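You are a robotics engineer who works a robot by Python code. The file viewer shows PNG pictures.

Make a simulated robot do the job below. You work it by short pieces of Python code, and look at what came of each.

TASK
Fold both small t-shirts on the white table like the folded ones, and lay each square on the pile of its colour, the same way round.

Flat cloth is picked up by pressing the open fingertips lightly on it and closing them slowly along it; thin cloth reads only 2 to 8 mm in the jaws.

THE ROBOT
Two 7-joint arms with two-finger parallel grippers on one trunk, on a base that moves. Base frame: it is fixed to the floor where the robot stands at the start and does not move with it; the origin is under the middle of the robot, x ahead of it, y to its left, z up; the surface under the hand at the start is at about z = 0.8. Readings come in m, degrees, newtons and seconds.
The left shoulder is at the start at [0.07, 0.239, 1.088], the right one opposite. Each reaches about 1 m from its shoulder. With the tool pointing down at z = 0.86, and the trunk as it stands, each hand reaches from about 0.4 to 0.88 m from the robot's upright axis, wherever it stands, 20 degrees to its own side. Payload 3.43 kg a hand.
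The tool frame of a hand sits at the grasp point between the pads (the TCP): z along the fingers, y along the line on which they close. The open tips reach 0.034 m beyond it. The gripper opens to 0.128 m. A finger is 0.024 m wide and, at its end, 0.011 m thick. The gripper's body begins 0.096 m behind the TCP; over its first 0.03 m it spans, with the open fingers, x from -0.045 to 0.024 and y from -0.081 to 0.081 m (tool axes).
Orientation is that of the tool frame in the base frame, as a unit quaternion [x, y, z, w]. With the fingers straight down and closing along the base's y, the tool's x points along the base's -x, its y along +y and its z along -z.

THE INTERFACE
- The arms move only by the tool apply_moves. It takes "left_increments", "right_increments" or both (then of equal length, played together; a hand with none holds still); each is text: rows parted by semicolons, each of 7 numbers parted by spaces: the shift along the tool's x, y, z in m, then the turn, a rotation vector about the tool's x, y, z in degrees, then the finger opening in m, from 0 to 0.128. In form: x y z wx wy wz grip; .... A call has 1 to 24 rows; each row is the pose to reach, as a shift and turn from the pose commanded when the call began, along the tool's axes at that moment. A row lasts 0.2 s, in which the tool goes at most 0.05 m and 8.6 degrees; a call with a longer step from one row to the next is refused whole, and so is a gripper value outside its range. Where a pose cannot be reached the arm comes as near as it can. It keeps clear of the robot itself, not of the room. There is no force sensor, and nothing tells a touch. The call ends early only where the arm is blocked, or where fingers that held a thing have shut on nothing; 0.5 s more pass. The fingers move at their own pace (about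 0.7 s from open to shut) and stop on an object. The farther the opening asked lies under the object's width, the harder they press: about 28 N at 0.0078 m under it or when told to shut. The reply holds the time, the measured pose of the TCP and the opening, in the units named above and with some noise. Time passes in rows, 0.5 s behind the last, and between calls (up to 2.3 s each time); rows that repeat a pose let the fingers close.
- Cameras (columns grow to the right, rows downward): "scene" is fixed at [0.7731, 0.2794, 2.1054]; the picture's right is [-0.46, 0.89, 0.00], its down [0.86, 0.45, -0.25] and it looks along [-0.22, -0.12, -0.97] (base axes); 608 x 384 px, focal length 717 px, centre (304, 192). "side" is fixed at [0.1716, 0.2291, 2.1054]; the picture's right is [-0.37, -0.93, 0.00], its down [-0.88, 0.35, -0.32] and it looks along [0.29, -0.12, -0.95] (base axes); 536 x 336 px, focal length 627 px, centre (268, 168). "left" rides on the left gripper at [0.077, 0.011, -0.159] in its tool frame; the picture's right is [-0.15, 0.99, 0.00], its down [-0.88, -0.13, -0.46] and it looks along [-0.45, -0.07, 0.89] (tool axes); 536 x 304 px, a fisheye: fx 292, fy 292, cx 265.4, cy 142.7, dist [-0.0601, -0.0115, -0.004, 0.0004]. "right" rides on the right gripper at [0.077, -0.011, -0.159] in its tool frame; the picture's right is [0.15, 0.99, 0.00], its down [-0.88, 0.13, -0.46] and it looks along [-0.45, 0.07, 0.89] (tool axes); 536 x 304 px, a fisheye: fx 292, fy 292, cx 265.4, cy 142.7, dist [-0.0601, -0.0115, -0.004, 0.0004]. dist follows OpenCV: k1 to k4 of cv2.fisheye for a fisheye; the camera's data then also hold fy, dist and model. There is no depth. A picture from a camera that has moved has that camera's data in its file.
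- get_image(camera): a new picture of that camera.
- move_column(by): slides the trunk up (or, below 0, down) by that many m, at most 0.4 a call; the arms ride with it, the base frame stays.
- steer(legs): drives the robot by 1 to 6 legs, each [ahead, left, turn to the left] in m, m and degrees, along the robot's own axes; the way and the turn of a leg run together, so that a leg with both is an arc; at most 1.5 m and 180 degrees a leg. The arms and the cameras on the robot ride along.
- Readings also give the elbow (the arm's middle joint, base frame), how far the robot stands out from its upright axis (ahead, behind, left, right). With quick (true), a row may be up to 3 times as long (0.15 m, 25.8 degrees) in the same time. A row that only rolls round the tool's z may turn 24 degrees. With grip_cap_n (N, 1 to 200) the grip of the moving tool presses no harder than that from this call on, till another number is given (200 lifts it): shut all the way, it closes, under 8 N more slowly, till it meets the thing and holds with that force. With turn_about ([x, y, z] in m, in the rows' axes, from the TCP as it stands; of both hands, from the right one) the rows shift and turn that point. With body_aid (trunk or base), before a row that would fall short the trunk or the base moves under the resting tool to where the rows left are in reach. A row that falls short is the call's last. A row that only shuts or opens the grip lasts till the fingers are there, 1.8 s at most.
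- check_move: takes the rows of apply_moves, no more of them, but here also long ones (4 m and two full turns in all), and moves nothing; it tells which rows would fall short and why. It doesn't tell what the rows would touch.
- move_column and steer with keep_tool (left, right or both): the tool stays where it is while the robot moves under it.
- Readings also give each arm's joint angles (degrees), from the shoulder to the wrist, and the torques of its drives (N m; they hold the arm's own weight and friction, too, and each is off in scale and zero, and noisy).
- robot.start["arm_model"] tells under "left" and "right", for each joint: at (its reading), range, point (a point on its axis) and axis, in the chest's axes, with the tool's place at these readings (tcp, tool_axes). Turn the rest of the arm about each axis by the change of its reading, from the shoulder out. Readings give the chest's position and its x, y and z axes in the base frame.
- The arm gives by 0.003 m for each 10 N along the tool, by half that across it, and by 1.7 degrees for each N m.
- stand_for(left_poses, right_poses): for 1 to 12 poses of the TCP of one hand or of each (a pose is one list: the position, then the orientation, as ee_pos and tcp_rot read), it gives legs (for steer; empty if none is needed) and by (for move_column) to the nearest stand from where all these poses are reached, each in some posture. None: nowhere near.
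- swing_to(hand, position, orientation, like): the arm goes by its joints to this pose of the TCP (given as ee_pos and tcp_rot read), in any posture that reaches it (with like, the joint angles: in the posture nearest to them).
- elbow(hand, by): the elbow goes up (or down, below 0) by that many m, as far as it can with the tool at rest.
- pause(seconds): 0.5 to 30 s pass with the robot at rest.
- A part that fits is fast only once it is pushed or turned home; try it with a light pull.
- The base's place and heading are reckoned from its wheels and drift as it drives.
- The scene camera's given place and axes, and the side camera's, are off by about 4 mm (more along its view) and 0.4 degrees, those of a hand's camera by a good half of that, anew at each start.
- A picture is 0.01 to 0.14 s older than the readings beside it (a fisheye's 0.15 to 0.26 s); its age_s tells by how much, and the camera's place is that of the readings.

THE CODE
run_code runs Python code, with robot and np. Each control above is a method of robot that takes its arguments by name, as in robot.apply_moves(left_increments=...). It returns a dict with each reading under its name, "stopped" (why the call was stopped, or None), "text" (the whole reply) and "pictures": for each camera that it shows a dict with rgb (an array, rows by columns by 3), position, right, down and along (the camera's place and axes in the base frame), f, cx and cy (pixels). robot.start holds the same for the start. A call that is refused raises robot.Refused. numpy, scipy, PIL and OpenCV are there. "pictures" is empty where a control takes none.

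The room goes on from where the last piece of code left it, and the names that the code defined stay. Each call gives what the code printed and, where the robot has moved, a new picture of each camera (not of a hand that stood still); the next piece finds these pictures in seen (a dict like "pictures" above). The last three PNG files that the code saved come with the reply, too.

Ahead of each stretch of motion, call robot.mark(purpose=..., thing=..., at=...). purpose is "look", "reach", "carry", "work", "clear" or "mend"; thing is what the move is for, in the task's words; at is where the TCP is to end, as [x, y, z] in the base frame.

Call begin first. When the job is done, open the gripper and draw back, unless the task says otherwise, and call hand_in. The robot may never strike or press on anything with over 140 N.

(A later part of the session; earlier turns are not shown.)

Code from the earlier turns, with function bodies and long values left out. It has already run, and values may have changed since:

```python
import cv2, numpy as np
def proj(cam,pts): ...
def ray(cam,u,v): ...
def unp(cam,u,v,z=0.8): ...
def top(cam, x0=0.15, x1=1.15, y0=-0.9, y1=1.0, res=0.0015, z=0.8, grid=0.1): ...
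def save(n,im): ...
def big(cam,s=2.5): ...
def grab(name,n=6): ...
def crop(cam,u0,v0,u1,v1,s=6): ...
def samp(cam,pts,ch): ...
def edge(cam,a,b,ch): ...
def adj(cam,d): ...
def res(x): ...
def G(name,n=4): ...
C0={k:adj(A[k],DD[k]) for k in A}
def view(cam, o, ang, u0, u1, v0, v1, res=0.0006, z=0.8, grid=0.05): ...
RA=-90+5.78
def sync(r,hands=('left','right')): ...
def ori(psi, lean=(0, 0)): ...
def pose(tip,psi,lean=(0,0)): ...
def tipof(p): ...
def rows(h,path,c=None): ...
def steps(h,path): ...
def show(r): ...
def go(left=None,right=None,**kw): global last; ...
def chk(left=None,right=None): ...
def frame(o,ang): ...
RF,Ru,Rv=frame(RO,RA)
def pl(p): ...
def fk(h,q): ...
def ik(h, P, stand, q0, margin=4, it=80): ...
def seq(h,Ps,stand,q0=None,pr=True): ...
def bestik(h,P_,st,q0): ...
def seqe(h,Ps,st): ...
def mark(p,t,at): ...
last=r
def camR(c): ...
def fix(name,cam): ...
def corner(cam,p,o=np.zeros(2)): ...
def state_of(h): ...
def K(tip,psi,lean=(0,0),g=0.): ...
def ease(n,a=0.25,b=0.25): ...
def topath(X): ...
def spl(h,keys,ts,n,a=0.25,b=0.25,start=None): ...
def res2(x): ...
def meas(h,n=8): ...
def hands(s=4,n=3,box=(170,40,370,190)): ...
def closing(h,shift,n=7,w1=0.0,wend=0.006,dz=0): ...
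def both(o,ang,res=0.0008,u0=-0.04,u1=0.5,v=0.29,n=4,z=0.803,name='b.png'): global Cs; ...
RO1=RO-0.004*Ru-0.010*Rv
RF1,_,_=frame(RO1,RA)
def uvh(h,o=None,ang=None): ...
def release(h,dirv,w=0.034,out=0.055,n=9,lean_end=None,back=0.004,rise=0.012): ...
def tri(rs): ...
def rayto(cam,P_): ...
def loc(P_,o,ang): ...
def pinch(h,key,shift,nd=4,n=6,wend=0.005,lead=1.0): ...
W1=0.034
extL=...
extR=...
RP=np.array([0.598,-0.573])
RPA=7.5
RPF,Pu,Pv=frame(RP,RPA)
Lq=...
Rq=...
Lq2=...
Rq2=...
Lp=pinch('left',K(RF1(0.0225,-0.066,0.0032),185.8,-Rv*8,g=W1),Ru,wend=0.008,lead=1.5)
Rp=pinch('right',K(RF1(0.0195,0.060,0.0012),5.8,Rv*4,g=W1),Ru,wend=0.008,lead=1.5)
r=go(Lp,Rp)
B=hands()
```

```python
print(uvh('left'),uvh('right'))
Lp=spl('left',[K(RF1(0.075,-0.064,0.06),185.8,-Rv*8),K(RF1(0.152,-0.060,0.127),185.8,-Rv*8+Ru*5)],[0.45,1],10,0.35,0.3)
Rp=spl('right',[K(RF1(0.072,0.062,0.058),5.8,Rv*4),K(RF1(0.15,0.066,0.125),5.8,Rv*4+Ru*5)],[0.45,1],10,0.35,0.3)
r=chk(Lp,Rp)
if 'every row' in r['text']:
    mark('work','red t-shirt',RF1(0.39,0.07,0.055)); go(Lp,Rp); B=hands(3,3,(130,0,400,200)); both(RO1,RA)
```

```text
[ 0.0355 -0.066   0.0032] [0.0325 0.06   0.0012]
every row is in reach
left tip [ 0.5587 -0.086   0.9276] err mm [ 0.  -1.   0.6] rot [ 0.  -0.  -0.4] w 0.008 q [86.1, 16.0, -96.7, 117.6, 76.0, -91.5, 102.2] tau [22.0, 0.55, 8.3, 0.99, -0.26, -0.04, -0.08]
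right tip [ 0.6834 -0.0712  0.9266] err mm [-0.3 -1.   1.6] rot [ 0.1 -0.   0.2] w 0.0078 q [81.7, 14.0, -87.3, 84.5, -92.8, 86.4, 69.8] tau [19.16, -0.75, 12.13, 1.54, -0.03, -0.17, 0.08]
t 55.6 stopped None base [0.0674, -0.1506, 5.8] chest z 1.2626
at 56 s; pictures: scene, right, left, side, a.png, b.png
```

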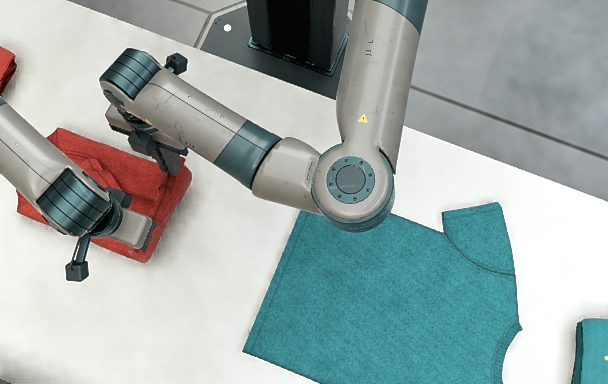

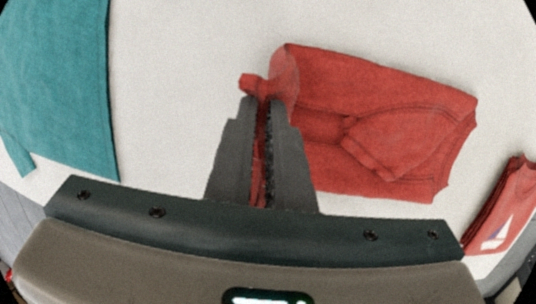

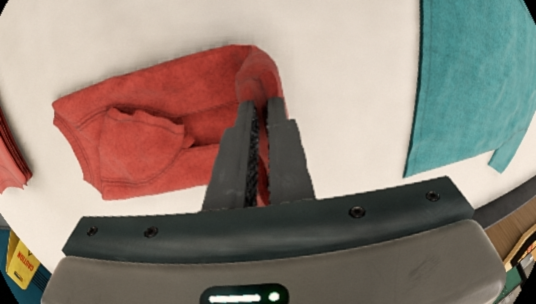

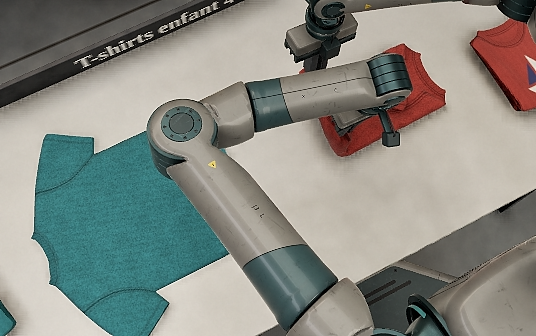

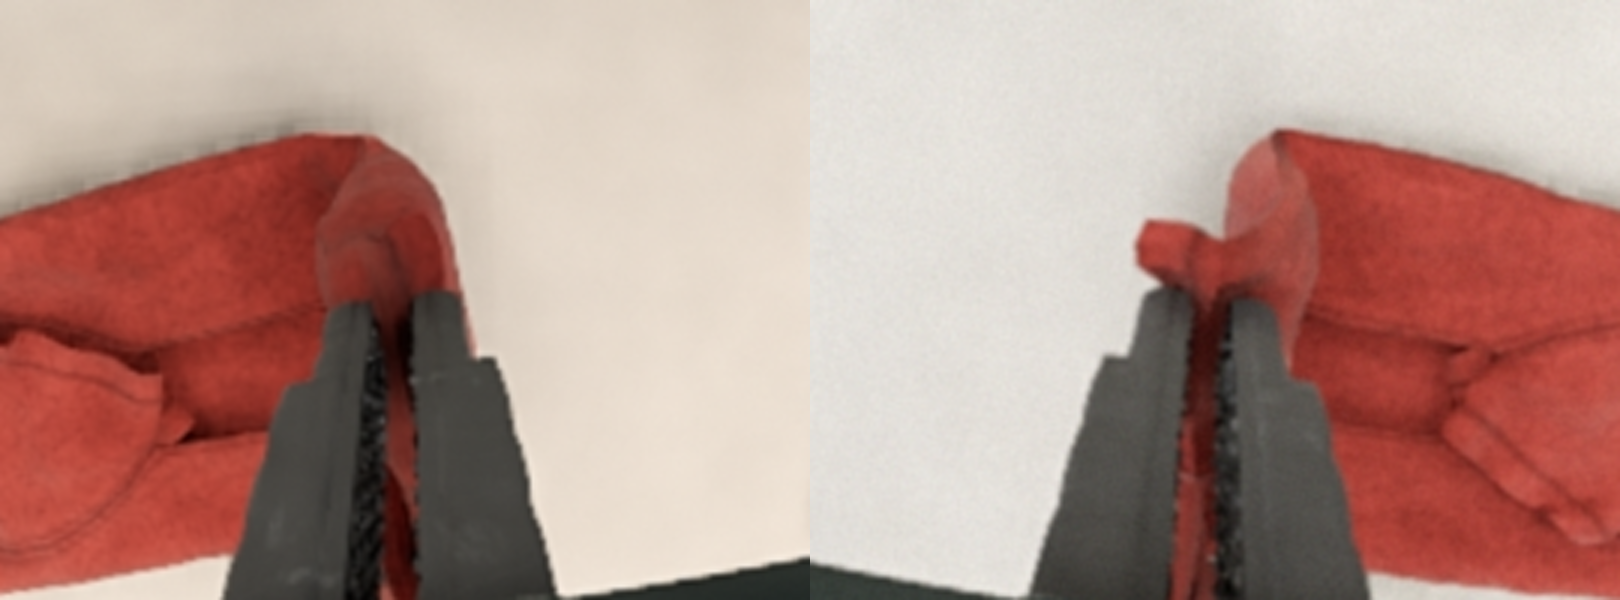

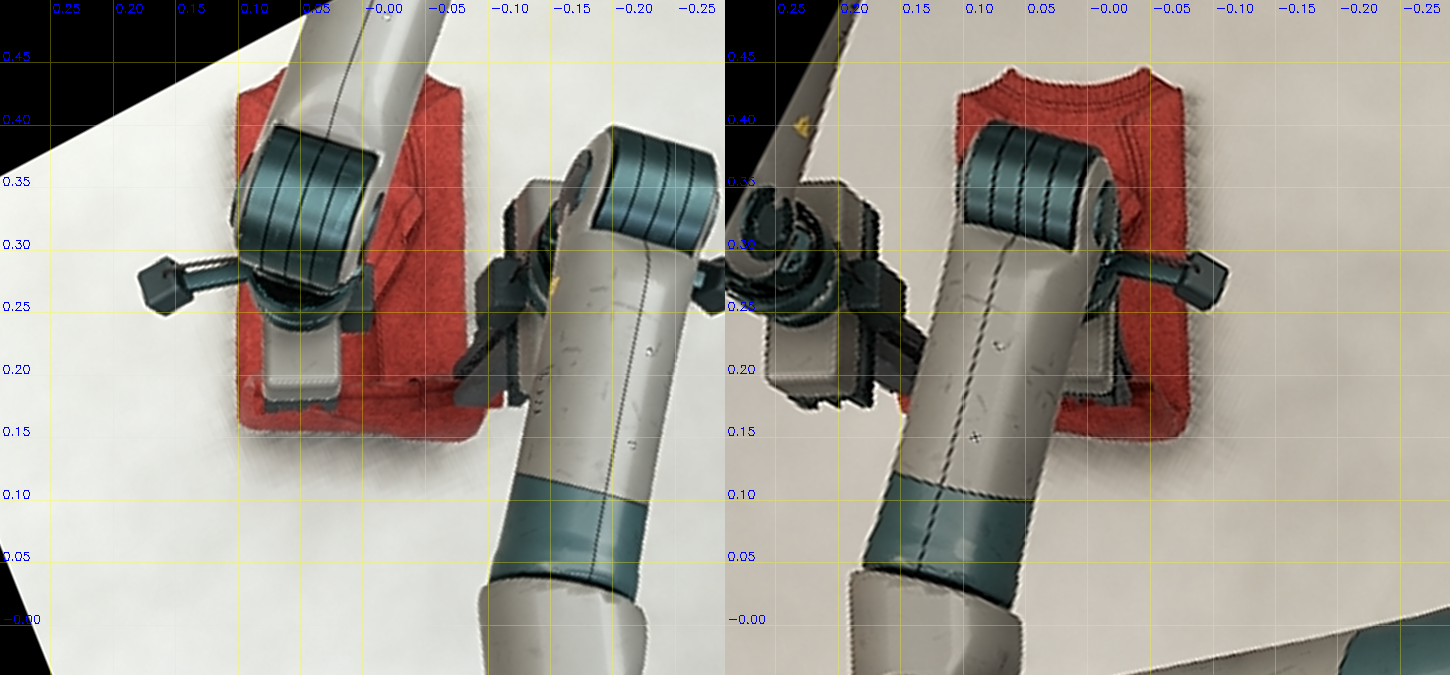

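```python
def drive(legs,**kw):
    global last
    b0=np.array(last['robot x, y, heading']); r=robot.steer(legs=legs,**kw); last=r
    sync(r); show(r)
    if r['stopped']: print(r['text'])
    return r
r=drive([[0,-0.14,0]]); print(uvh('left'),uvh('right'))
B=hands(3,3,(130,0,400,200)); both(RO1,RA)
save('c.png',np.hstack([view(B[k],RO1,RA,0.15,0.5,-0.12,0.12,0.0004,z=0.805,grid=0.02) for k in B]))
```

```text
left tip [ 0.5713 -0.2257  0.9273] err mm [0. 0. 0.] rot [0. 0. 0.] w 0.008 q [86.1, 16.1, -96.8, 117.7, 76.0, -91.5, 102.3] tau [22.29, -0.24, 8.5, 0.78, -0.15, -0.32, -0.02]
right tip [ 0.6965 -0.2115  0.9258] err mm [0. 0. 0.] rot [0. 0. 0.] w 0.0078 q [81.6, 14.0, -87.4, 84.5, -92.8, 86.4, 69.9] tau [19.39, -0.51, 12.8, 2.3, 0.13, -0.16, 0.0]
t 57.4 stopped None base [0.079, -0.2907, 5.6] chest z 1.2626
[ 0.29330285 -0.06145115  0.12727145] [0.29177067 0.06453548 0.12581884]
at 57 s; pictures: scene, right, left, side, a.png, b.png, c.png
```

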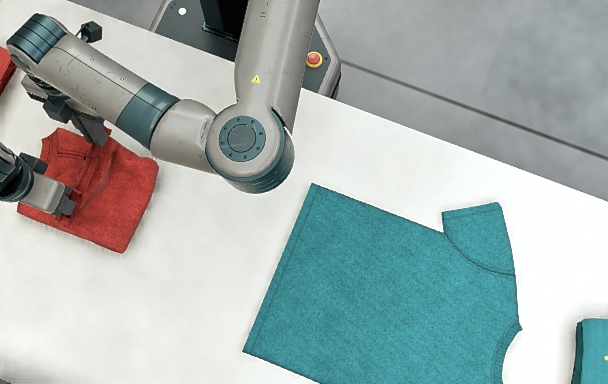

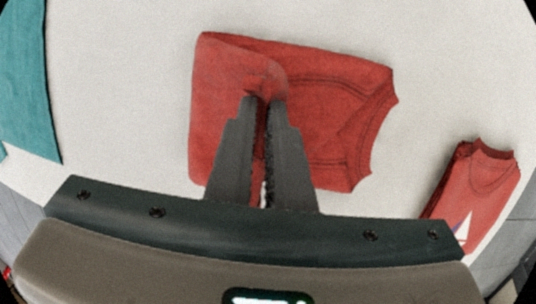

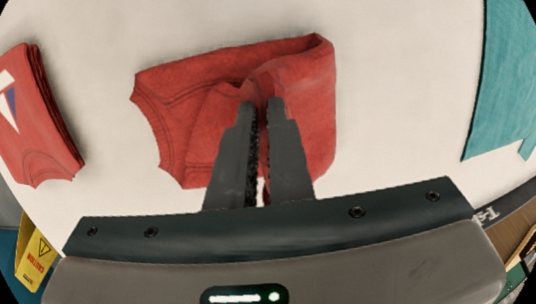

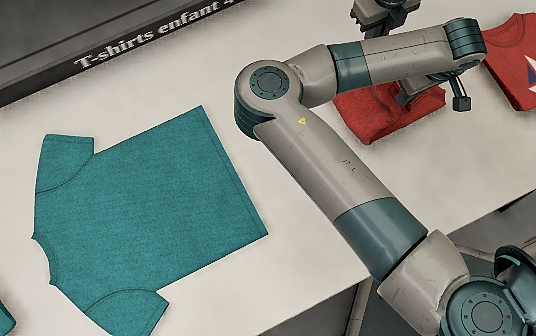

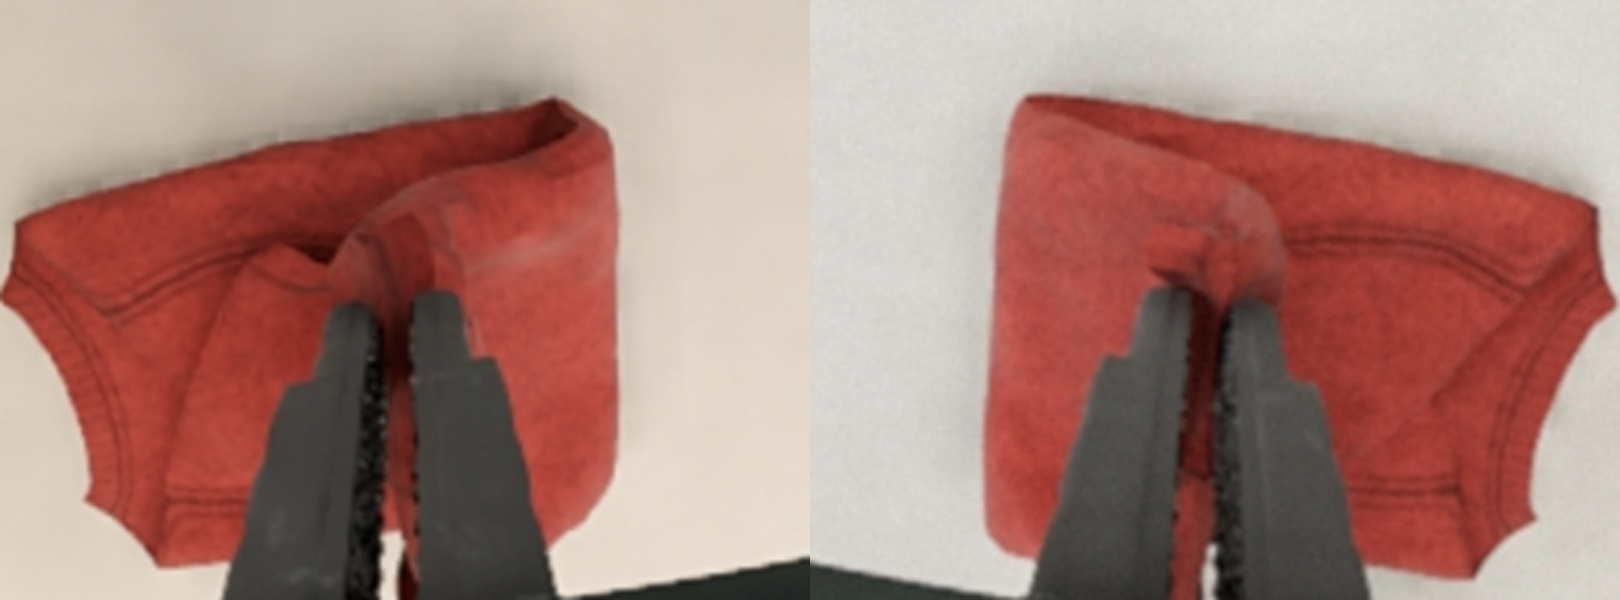

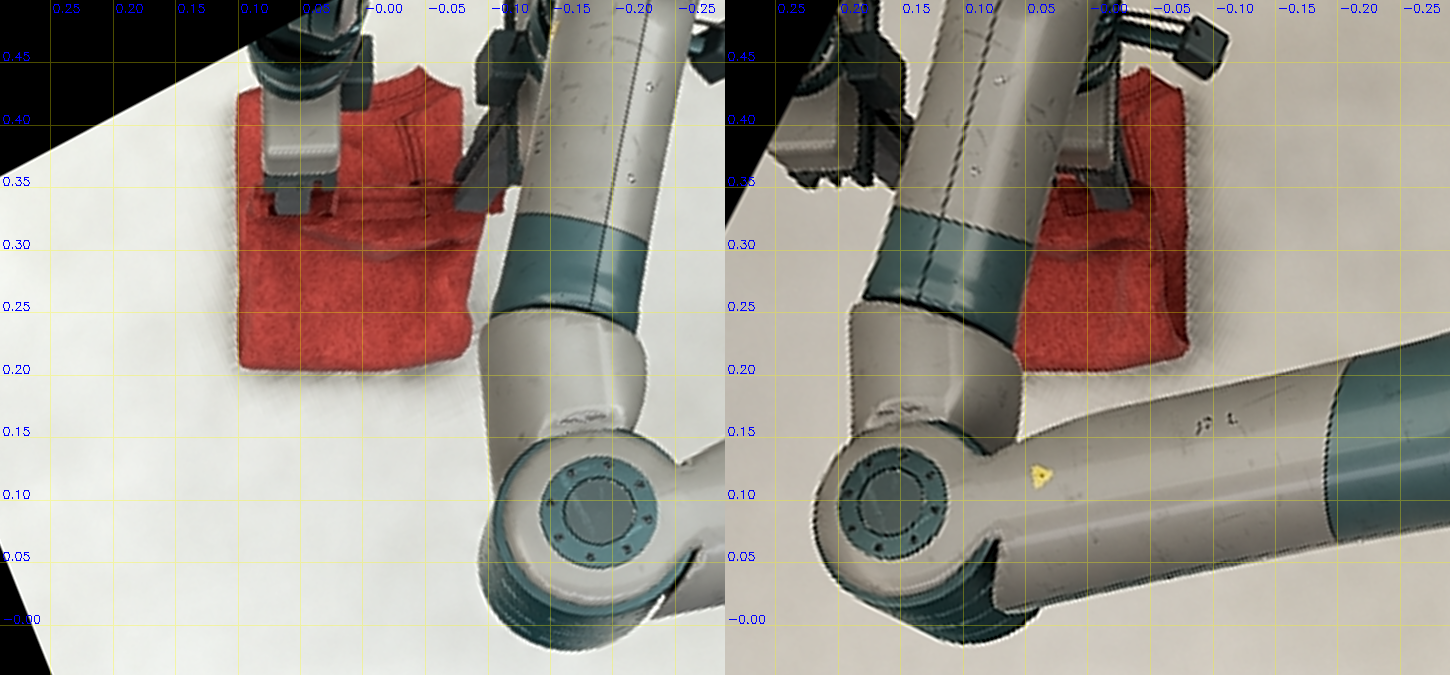

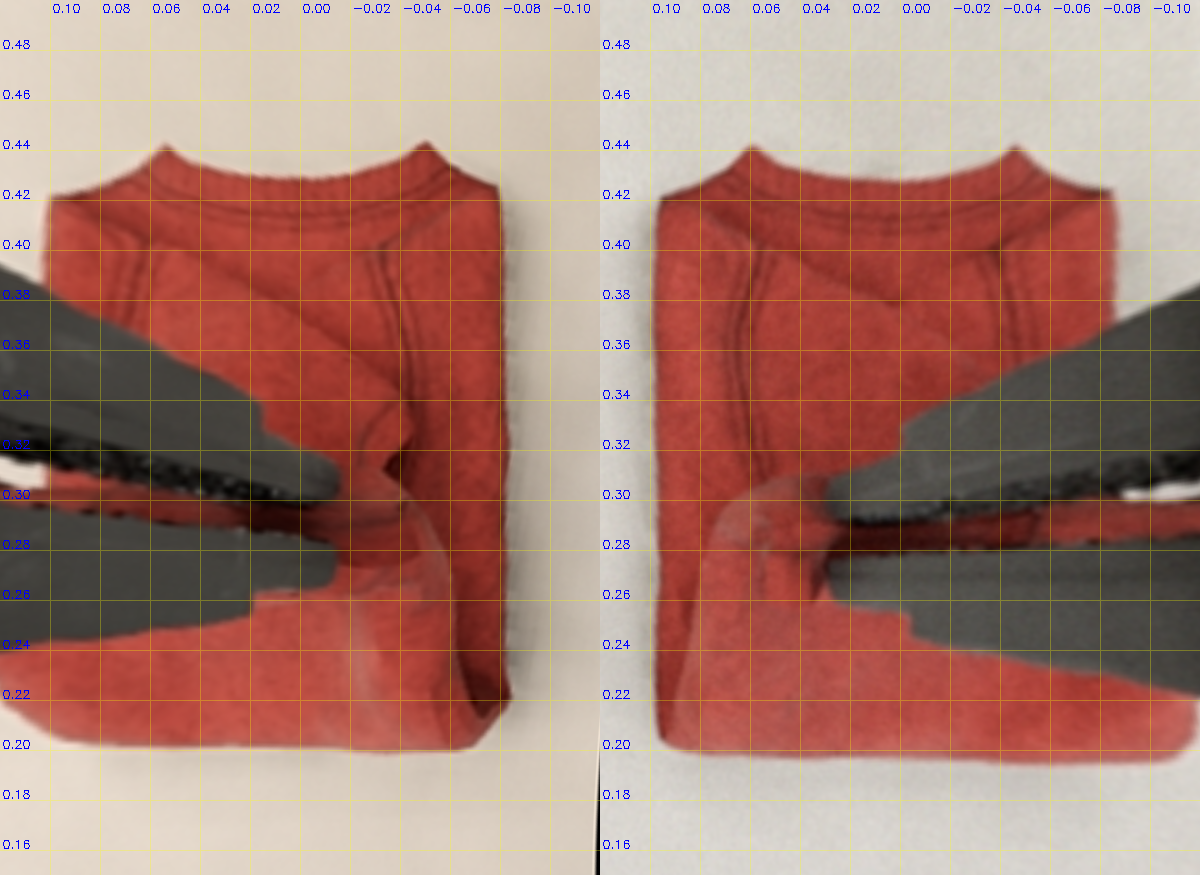

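```python
Lp=spl('left',[K(RF1(0.345,-0.057,0.078),185.8,-Rv*8+Ru*16),K(RF1(0.386,-0.054,0.027),185.8,-Rv*6+Ru*27)],[0.5,1],10,0.25,0.4)
Rp=spl('right',[K(RF1(0.345,0.069,0.077),5.8,Rv*4+Ru*16),K(RF1(0.386,0.072,0.026),5.8,Rv*4+Ru*27)],[0.5,1],10,0.25,0.4)
r=chk(Lp+topath([K(RF1(0.39,-0.054,0.02),185.8,-Rv*6),K(RF1(0.46,-0.054,0.02),185.8,-Rv*6)]),Rp+topath([K(RF1(0.39,0.072,0.02),5.8,Rv*4),K(RF1(0.46,0.072,0.02),5.8,Rv*4)]))
if 'every row' in r['text']:
    go(Lp,Rp); B=hands(3,3,(130,0,400,200)); both(RO1,RA)
    save('c.png',np.hstack([view(B[k],RO1,RA,0.15,0.5,-0.12,0.12,0.0004,z=0.81,grid=0.02) for k in B]))
```

```text
every row is in reach
left tip [ 0.5882 -0.3167  0.827 ] err mm [ 0.2  0.5 -0. ] rot [ 0.   0.2 -0.1] w 0.0075 q [78.0, -11.2, -107.2, 81.8, 77.0, -101.3, 96.4] tau [21.81, -3.73, 7.86, -0.26, -0.14, -0.28, -0.09]
right tip [ 0.7132 -0.3041  0.8264] err mm [-0.2  0.4  0.4] rot [-0.1  0.2  0. ] w 0.0071 q [65.5, 33.0, -80.4, 86.7, -89.4, 66.5, 47.4] tau [17.54, 2.29, 12.31, 4.01, 0.27, -0.28, 0.02]
t 59.9 stopped None base [0.079, -0.2906, 5.6] chest z 1.2627
at 60 s; pictures: scene, right, left, side, a.png, b.png, c.png
```

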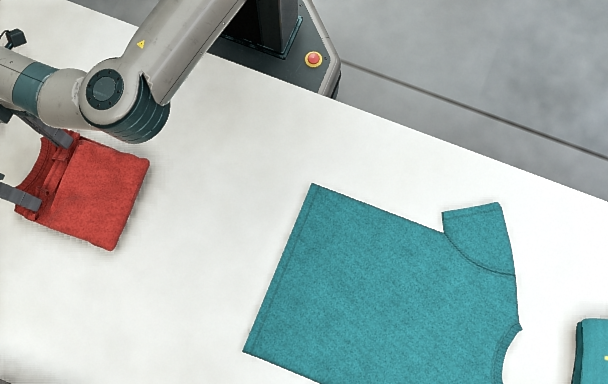

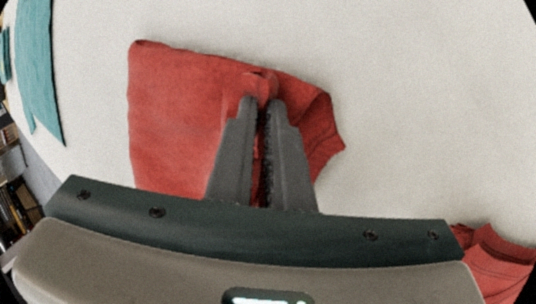

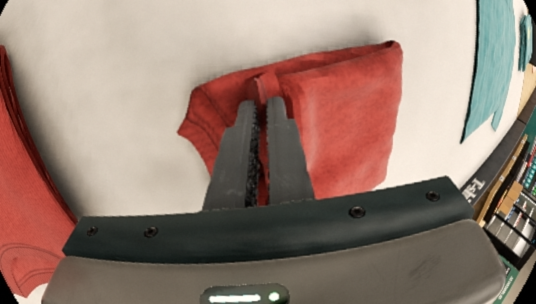

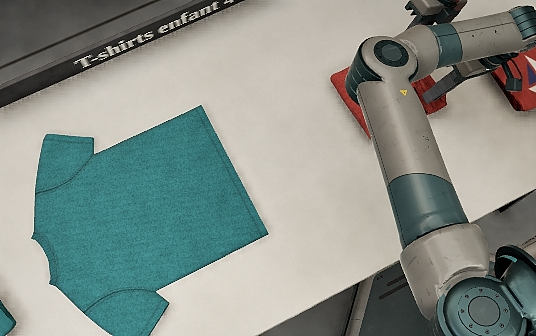

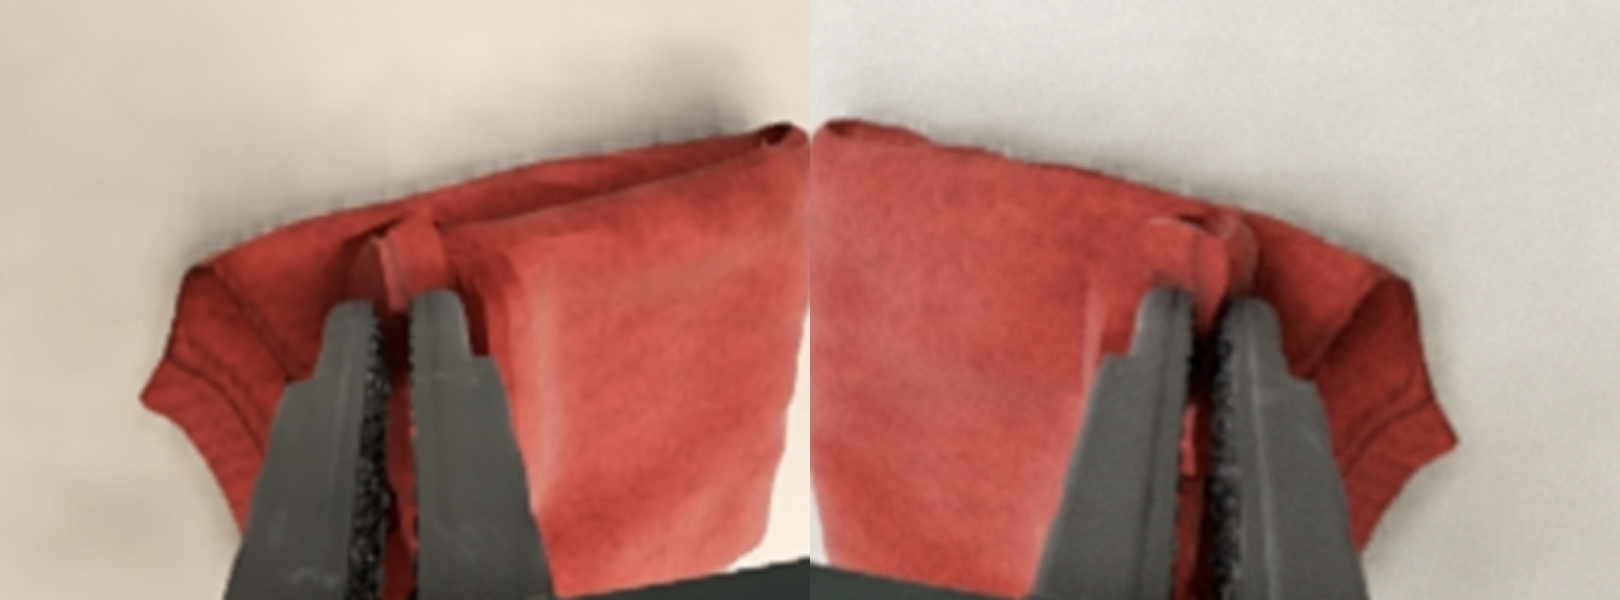

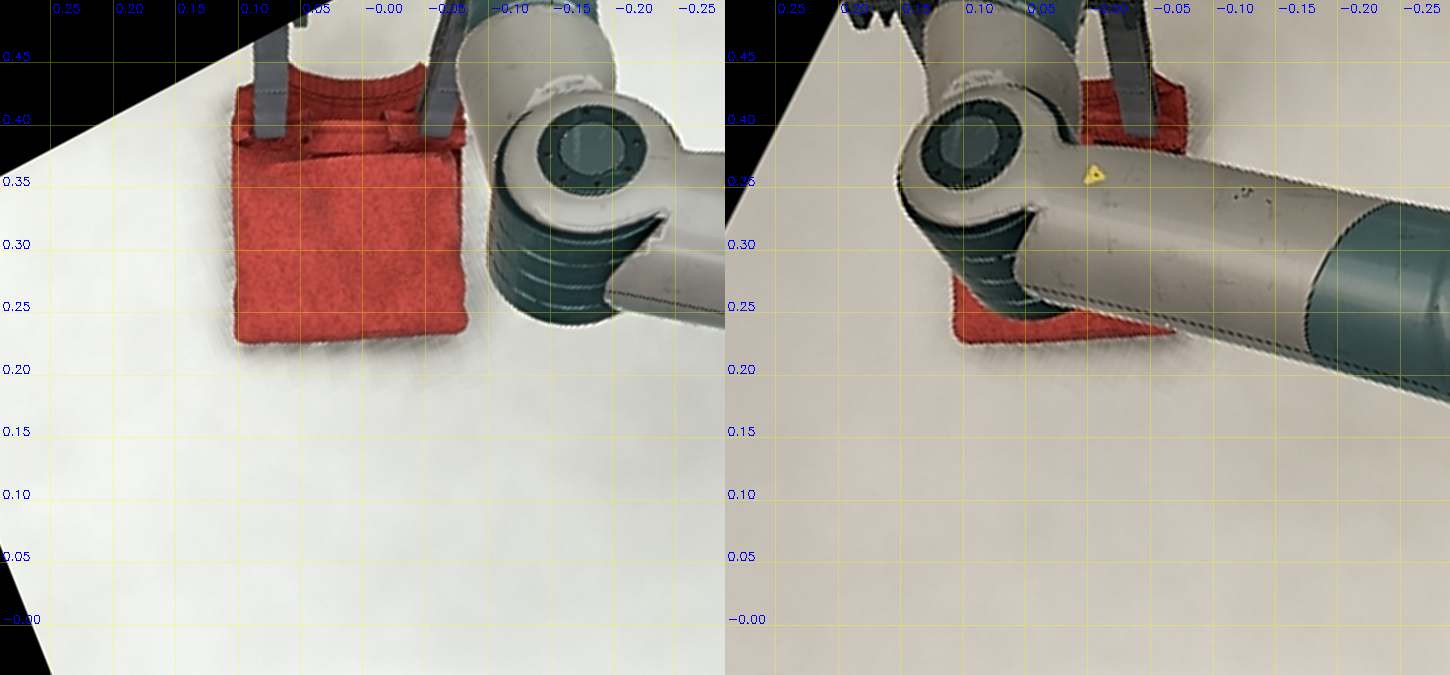

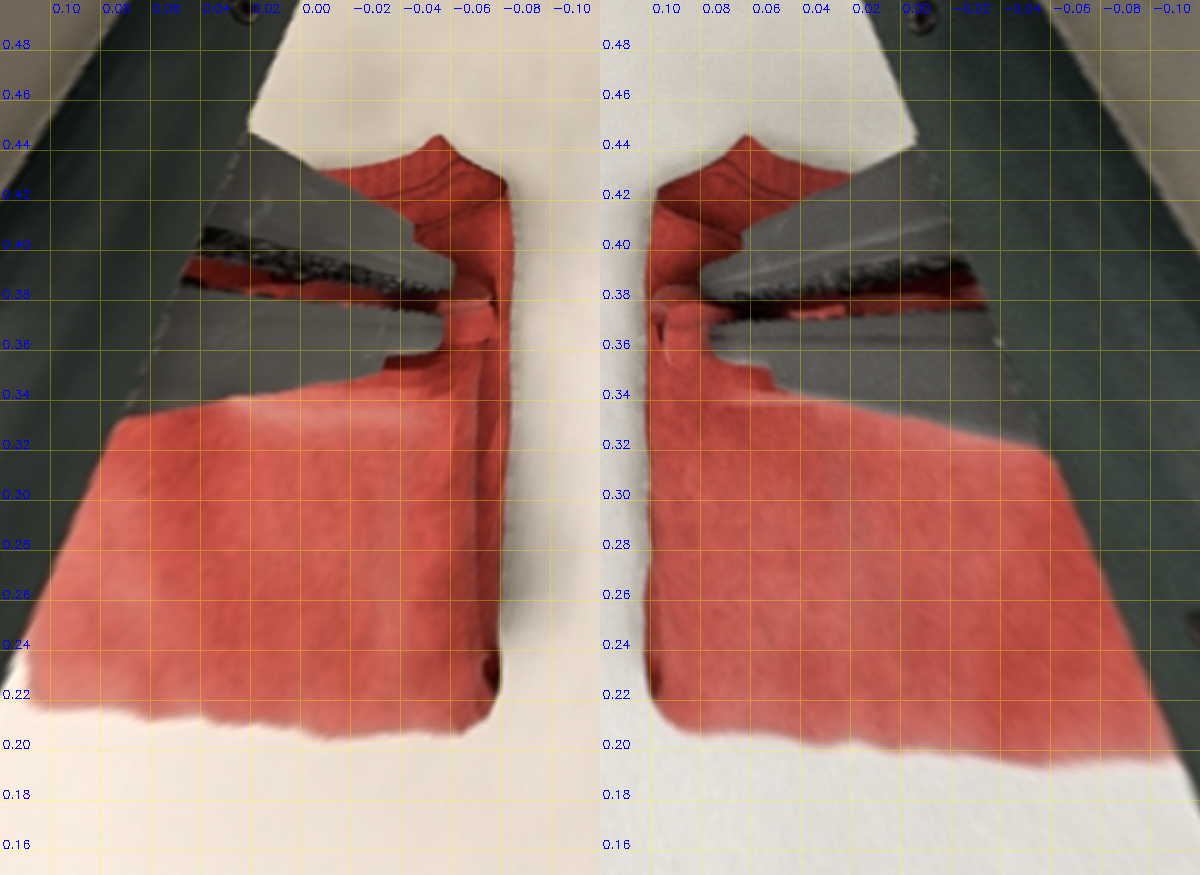

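```python
B={k:G(k,10) for k in('left','right')}; Cs={k:G(k,12) for k in('scene','side')}
def enh(im,g=2.2):
    f=im.astype(float); m=cv2.GaussianBlur(f,(0,0),40); l=f.sum(2,keepdims=True); lm=m.sum(2,keepdims=True)
    return np.clip(f*(l/np.maximum(lm,1))**(g-1),0,255).astype(np.uint8)
save('a.png',np.hstack([enh(crop(B['left'],220,30,380,210,5)),enh(crop(B['right'],150,30,310,210,5))]))
save('b.png',enh(view(Cs['scene'],RO1,RA,0.2,0.48,-0.12,0.14,0.0003,z=0.815,grid=0)))
```

```text
at 63 s; pictures: a.png, b.png
```

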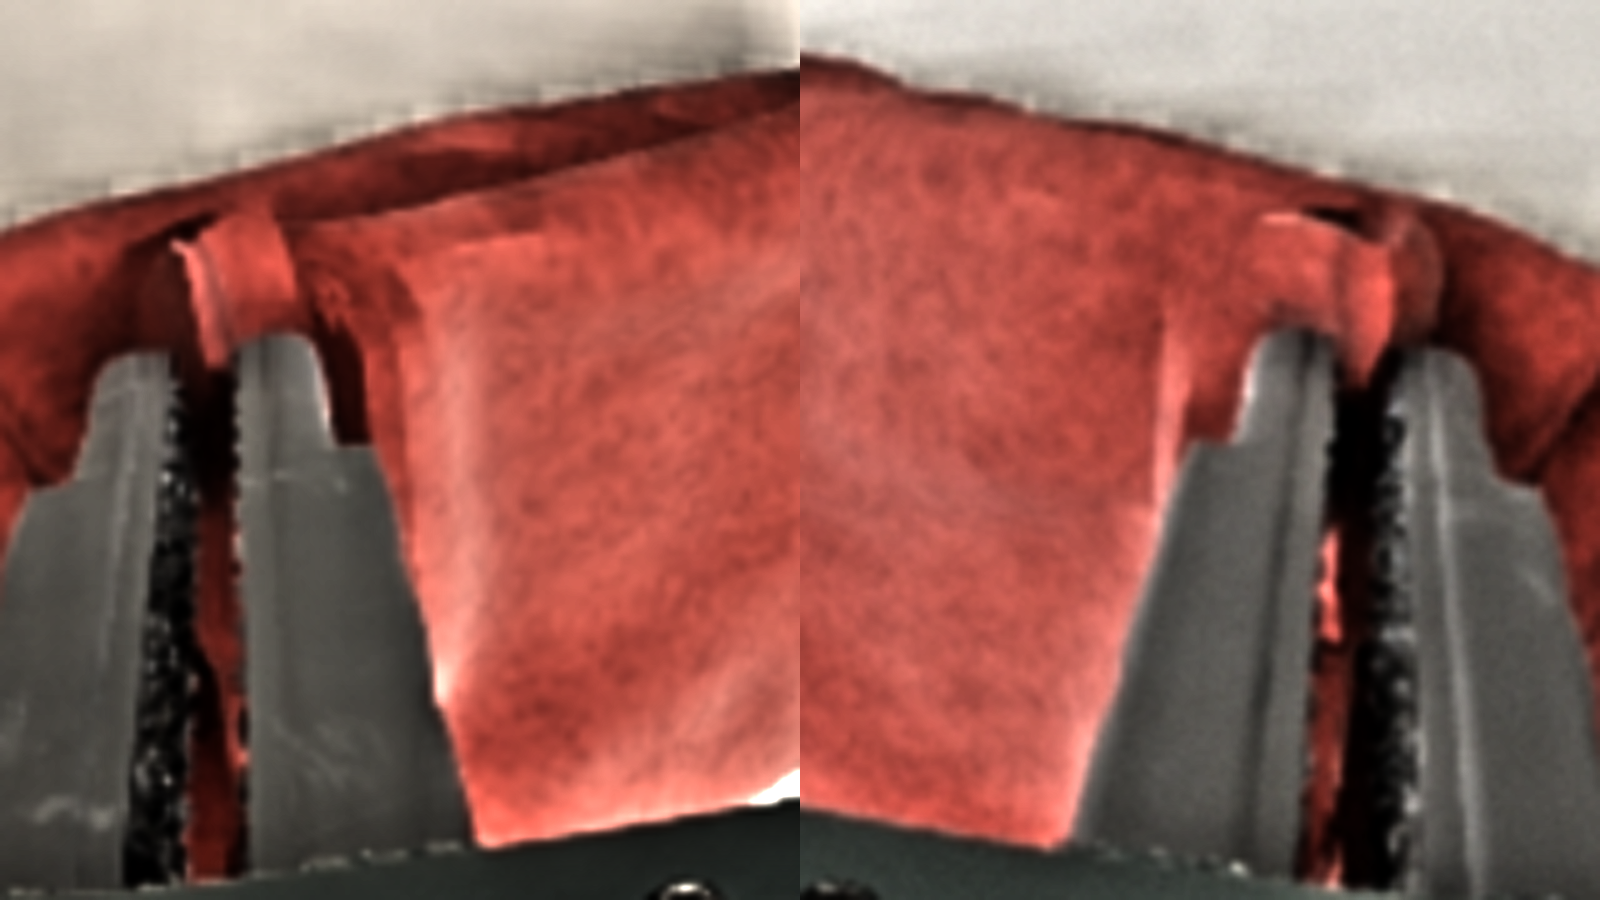

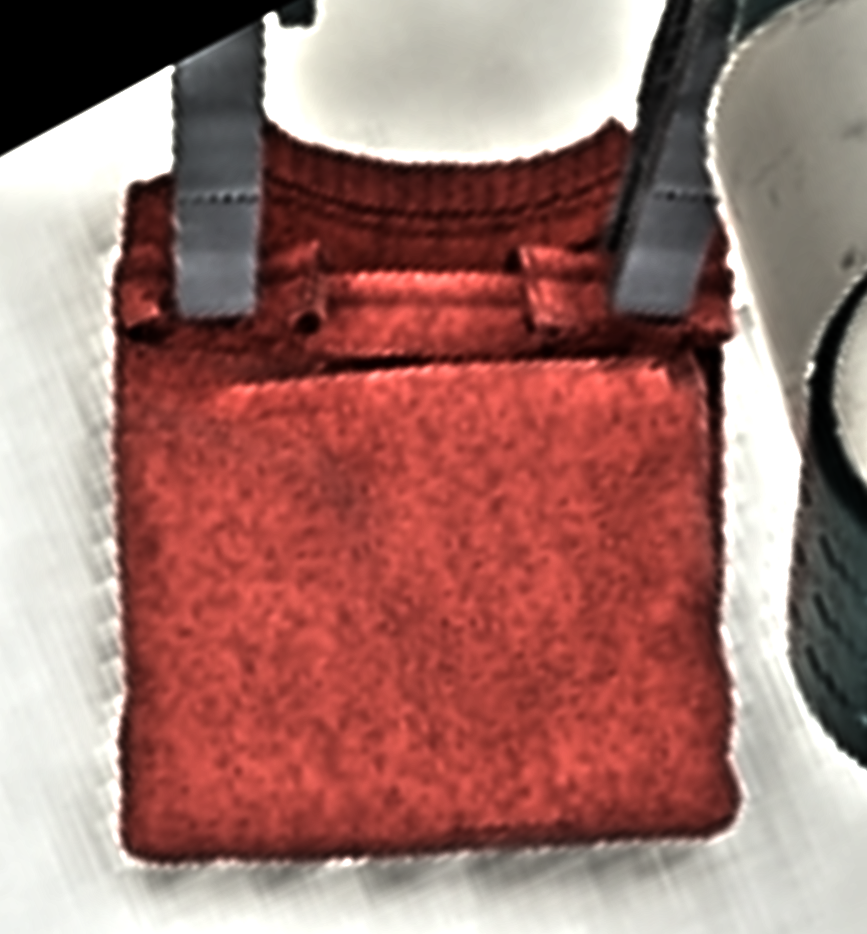

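```python
def stroke(v,psi,ln,h0):
    return [K(RF1(0.364,v,0.031+h0),psi,ln+Ru*15,0.052),K(RF1(0.372,v,0.021+h0),psi,ln+Ru*3,0.052),K(RF1(0.445,v,0.0175+h0),psi,ln,0.052),K(RF1(0.468,v,0.034+h0),psi,ln,0.048)]
Lp=spl('left',stroke(-0.054,185.8,-Rv*6,0.001),[0.25,0.45,0.85,1],14,0.1,0.2)
Rp=spl('right',stroke(0.072,5.8,Rv*4,0),[0.25,0.45,0.85,1],14,0.1,0.2)
print(steps('left',Lp),steps('right',Rp)); r=chk(Lp,Rp)
if 'every row' in r['text']:
    mark('work','red t-shirt',Rp[-1][0][0]); go(Lp,Rp); B={k:G(k,6) for k in('left','right')}; Cs={k:G(k,8) for k in('scene','side')}
    save('a.png',np.hstack([crop(B['left'],220,20,480,220,3),crop(B['right'],50,20,310,220,3)]))
    save('b.png',np.hstack([enh(view(Cs[k],RO1,RA,0.2,0.48,-0.12,0.14,0.0004,z=0.815,grid=0.02),1.5) for k in Cs]))
    save('c.png',np.hstack([view(B[k],RO1,RA,0.18,0.5,-0.12,0.13,0.0004,z=0.812,grid=0.02) for k in B]))
```

```text
(np.float64(0.017493374087986936), np.float64(5.868306454673317)) (np.float64(0.017493134501300755), np.float64(5.869795307688736))
every row is in reach
left tip [ 0.5956 -0.3982  0.8351] err mm [-0.6  0.5  0.1] rot [0.  0.3 0.1] w 0.0467 q [76.5, -4.2, -99.3, 91.6, 70.1, -83.1, 98.8] tau [22.67, -2.94, 8.94, 1.24, -0.13, -0.01, -0.05]
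right tip [ 0.7215 -0.3858  0.834 ] err mm [-0.2  0.4 -0. ] rot [-0.1  0.   0.1] w 0.0485 q [75.3, 30.1, -91.1, 88.3, -99.4, 83.3, 58.8] tau [18.98, 0.55, 11.95, 2.1, 0.06, 0.01, 0.04]
t 66.2 stopped None base [0.0791, -0.2906, 5.6] chest z 1.2635
at 67 s; pictures: scene, right, left, side, a.png, b.png, c.png
```

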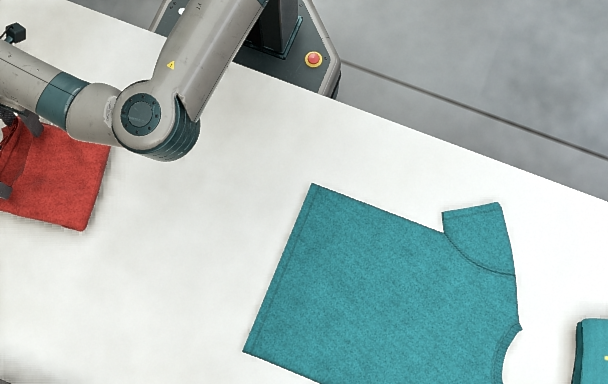

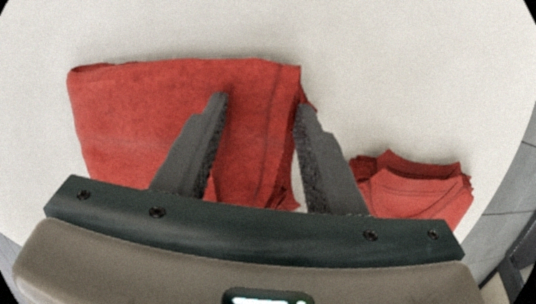

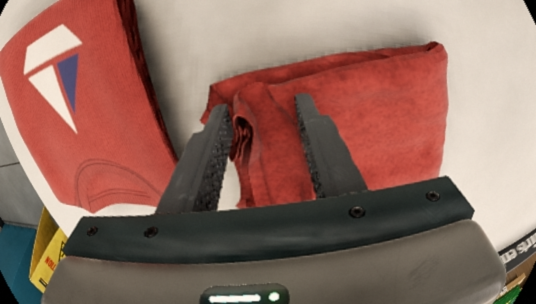

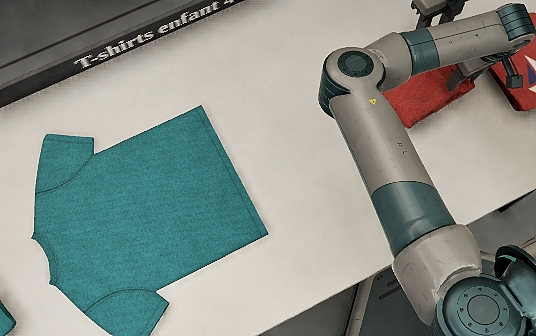

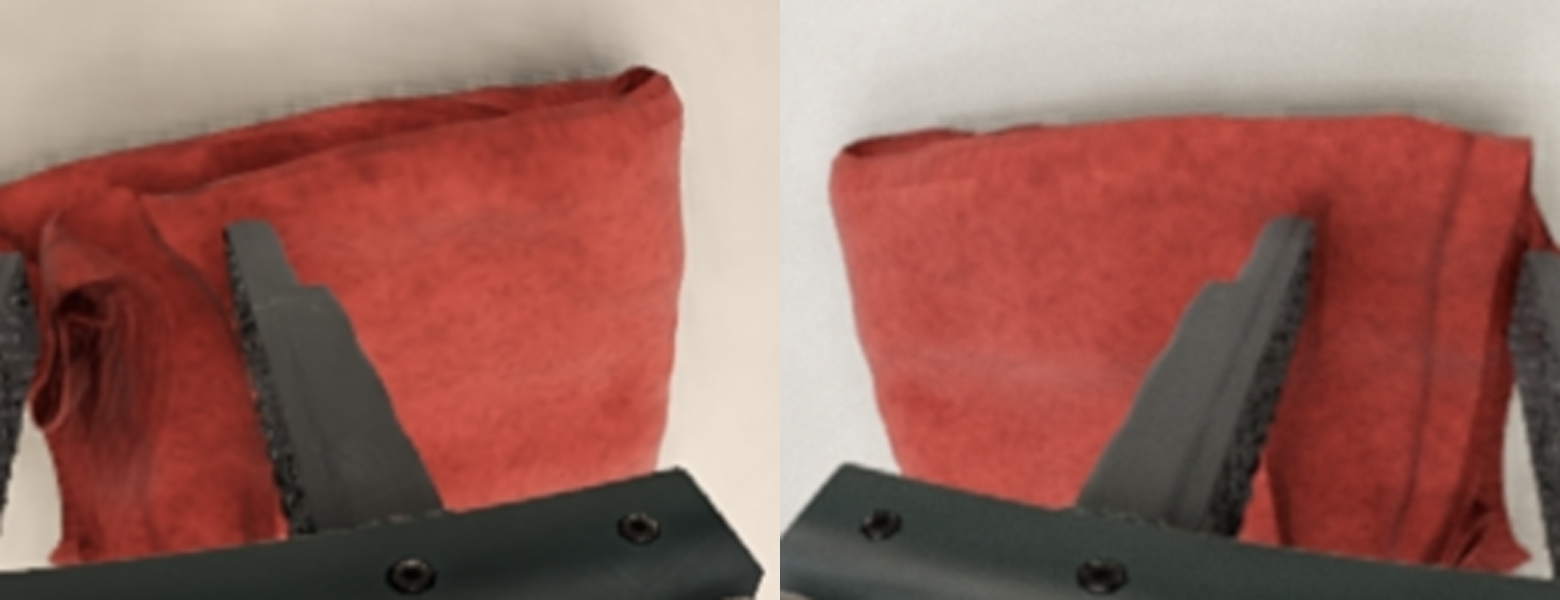

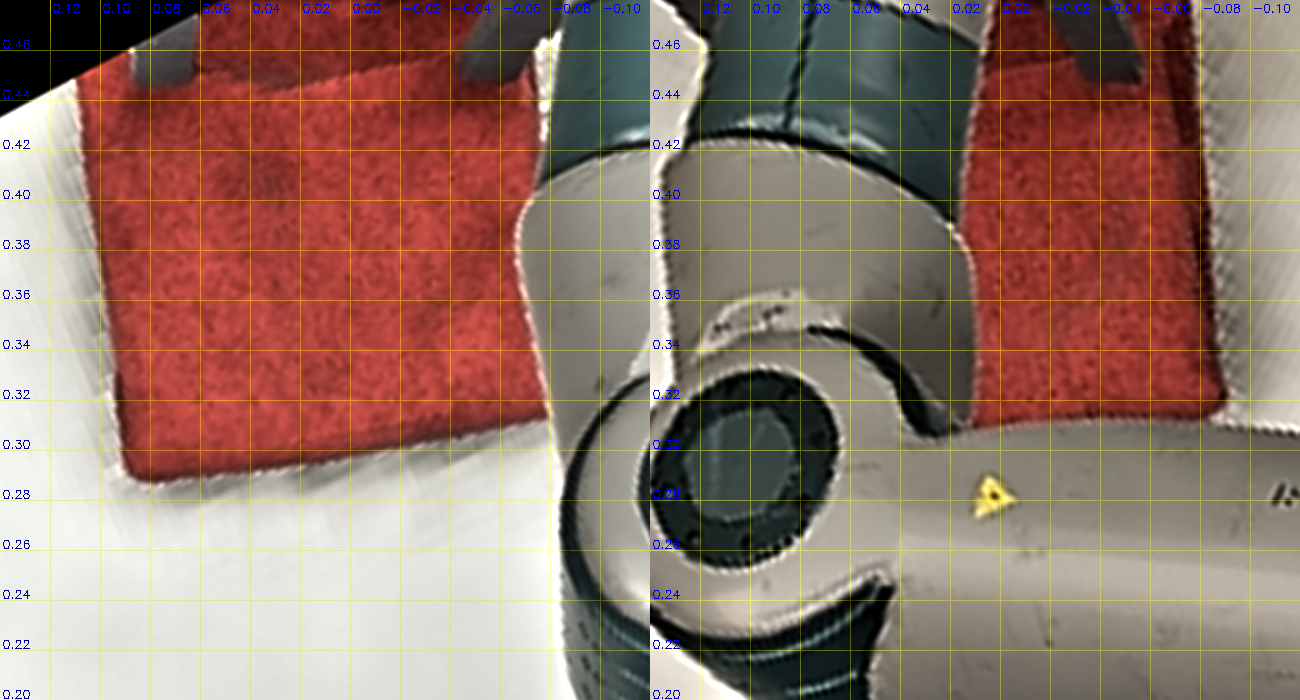

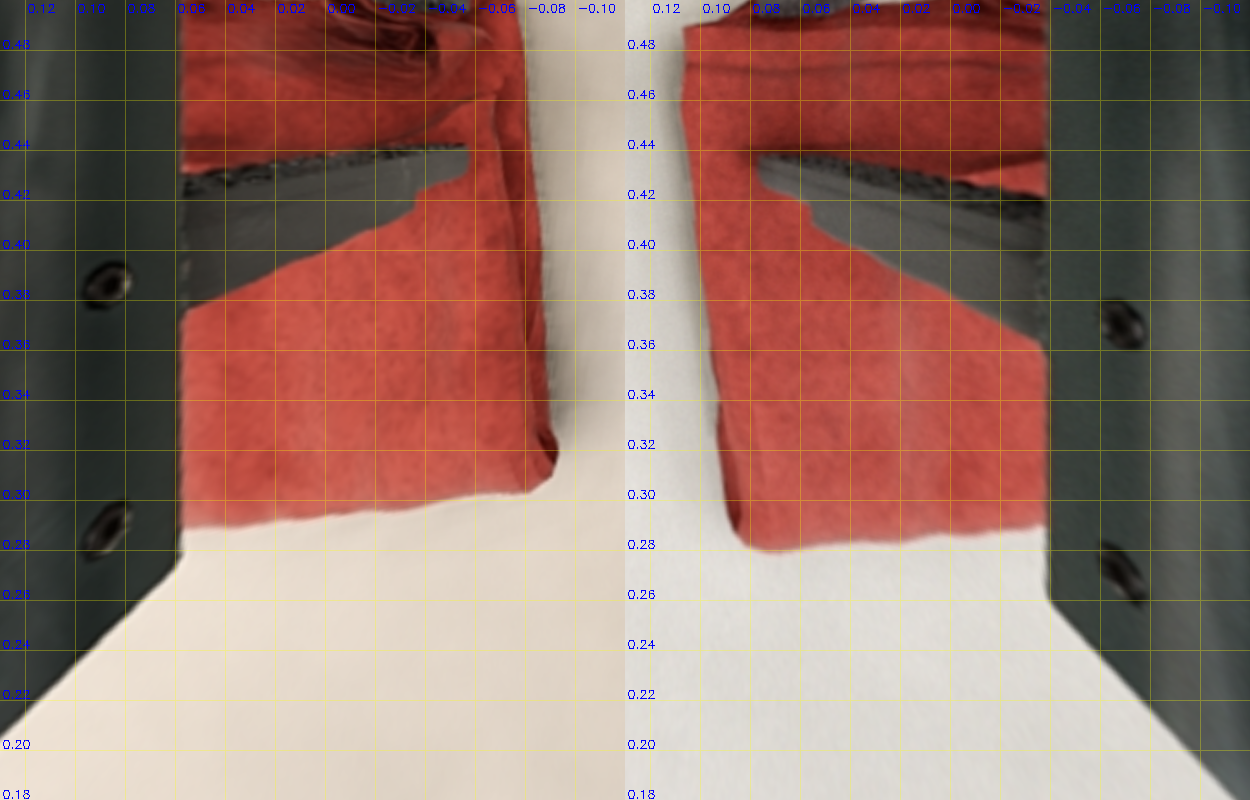

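```python
B={k:G(k,10) for k in('left','right')}; Cs={k:G(k,10) for k in('scene','side')}
save('a.png',np.hstack([enh(crop(B['left'],170,50,350,220,5),1.6),enh(crop(B['right'],200,40,350,210,5),1.6)]))
save('b.png',np.hstack([enh(view(Cs[k],RO1,RA,0.27,0.6,-0.13,0.14,0.0004,z=0.812,grid=0.02),1.5) for k in Cs]))
save('c.png',np.hstack([view(B[k],RO1,RA,0.27,0.6,-0.13,0.14,0.0004,z=0.808,grid=0.02) for k in B]))
```

```text
at 67 s; pictures: a.png, b.png, c.png
```

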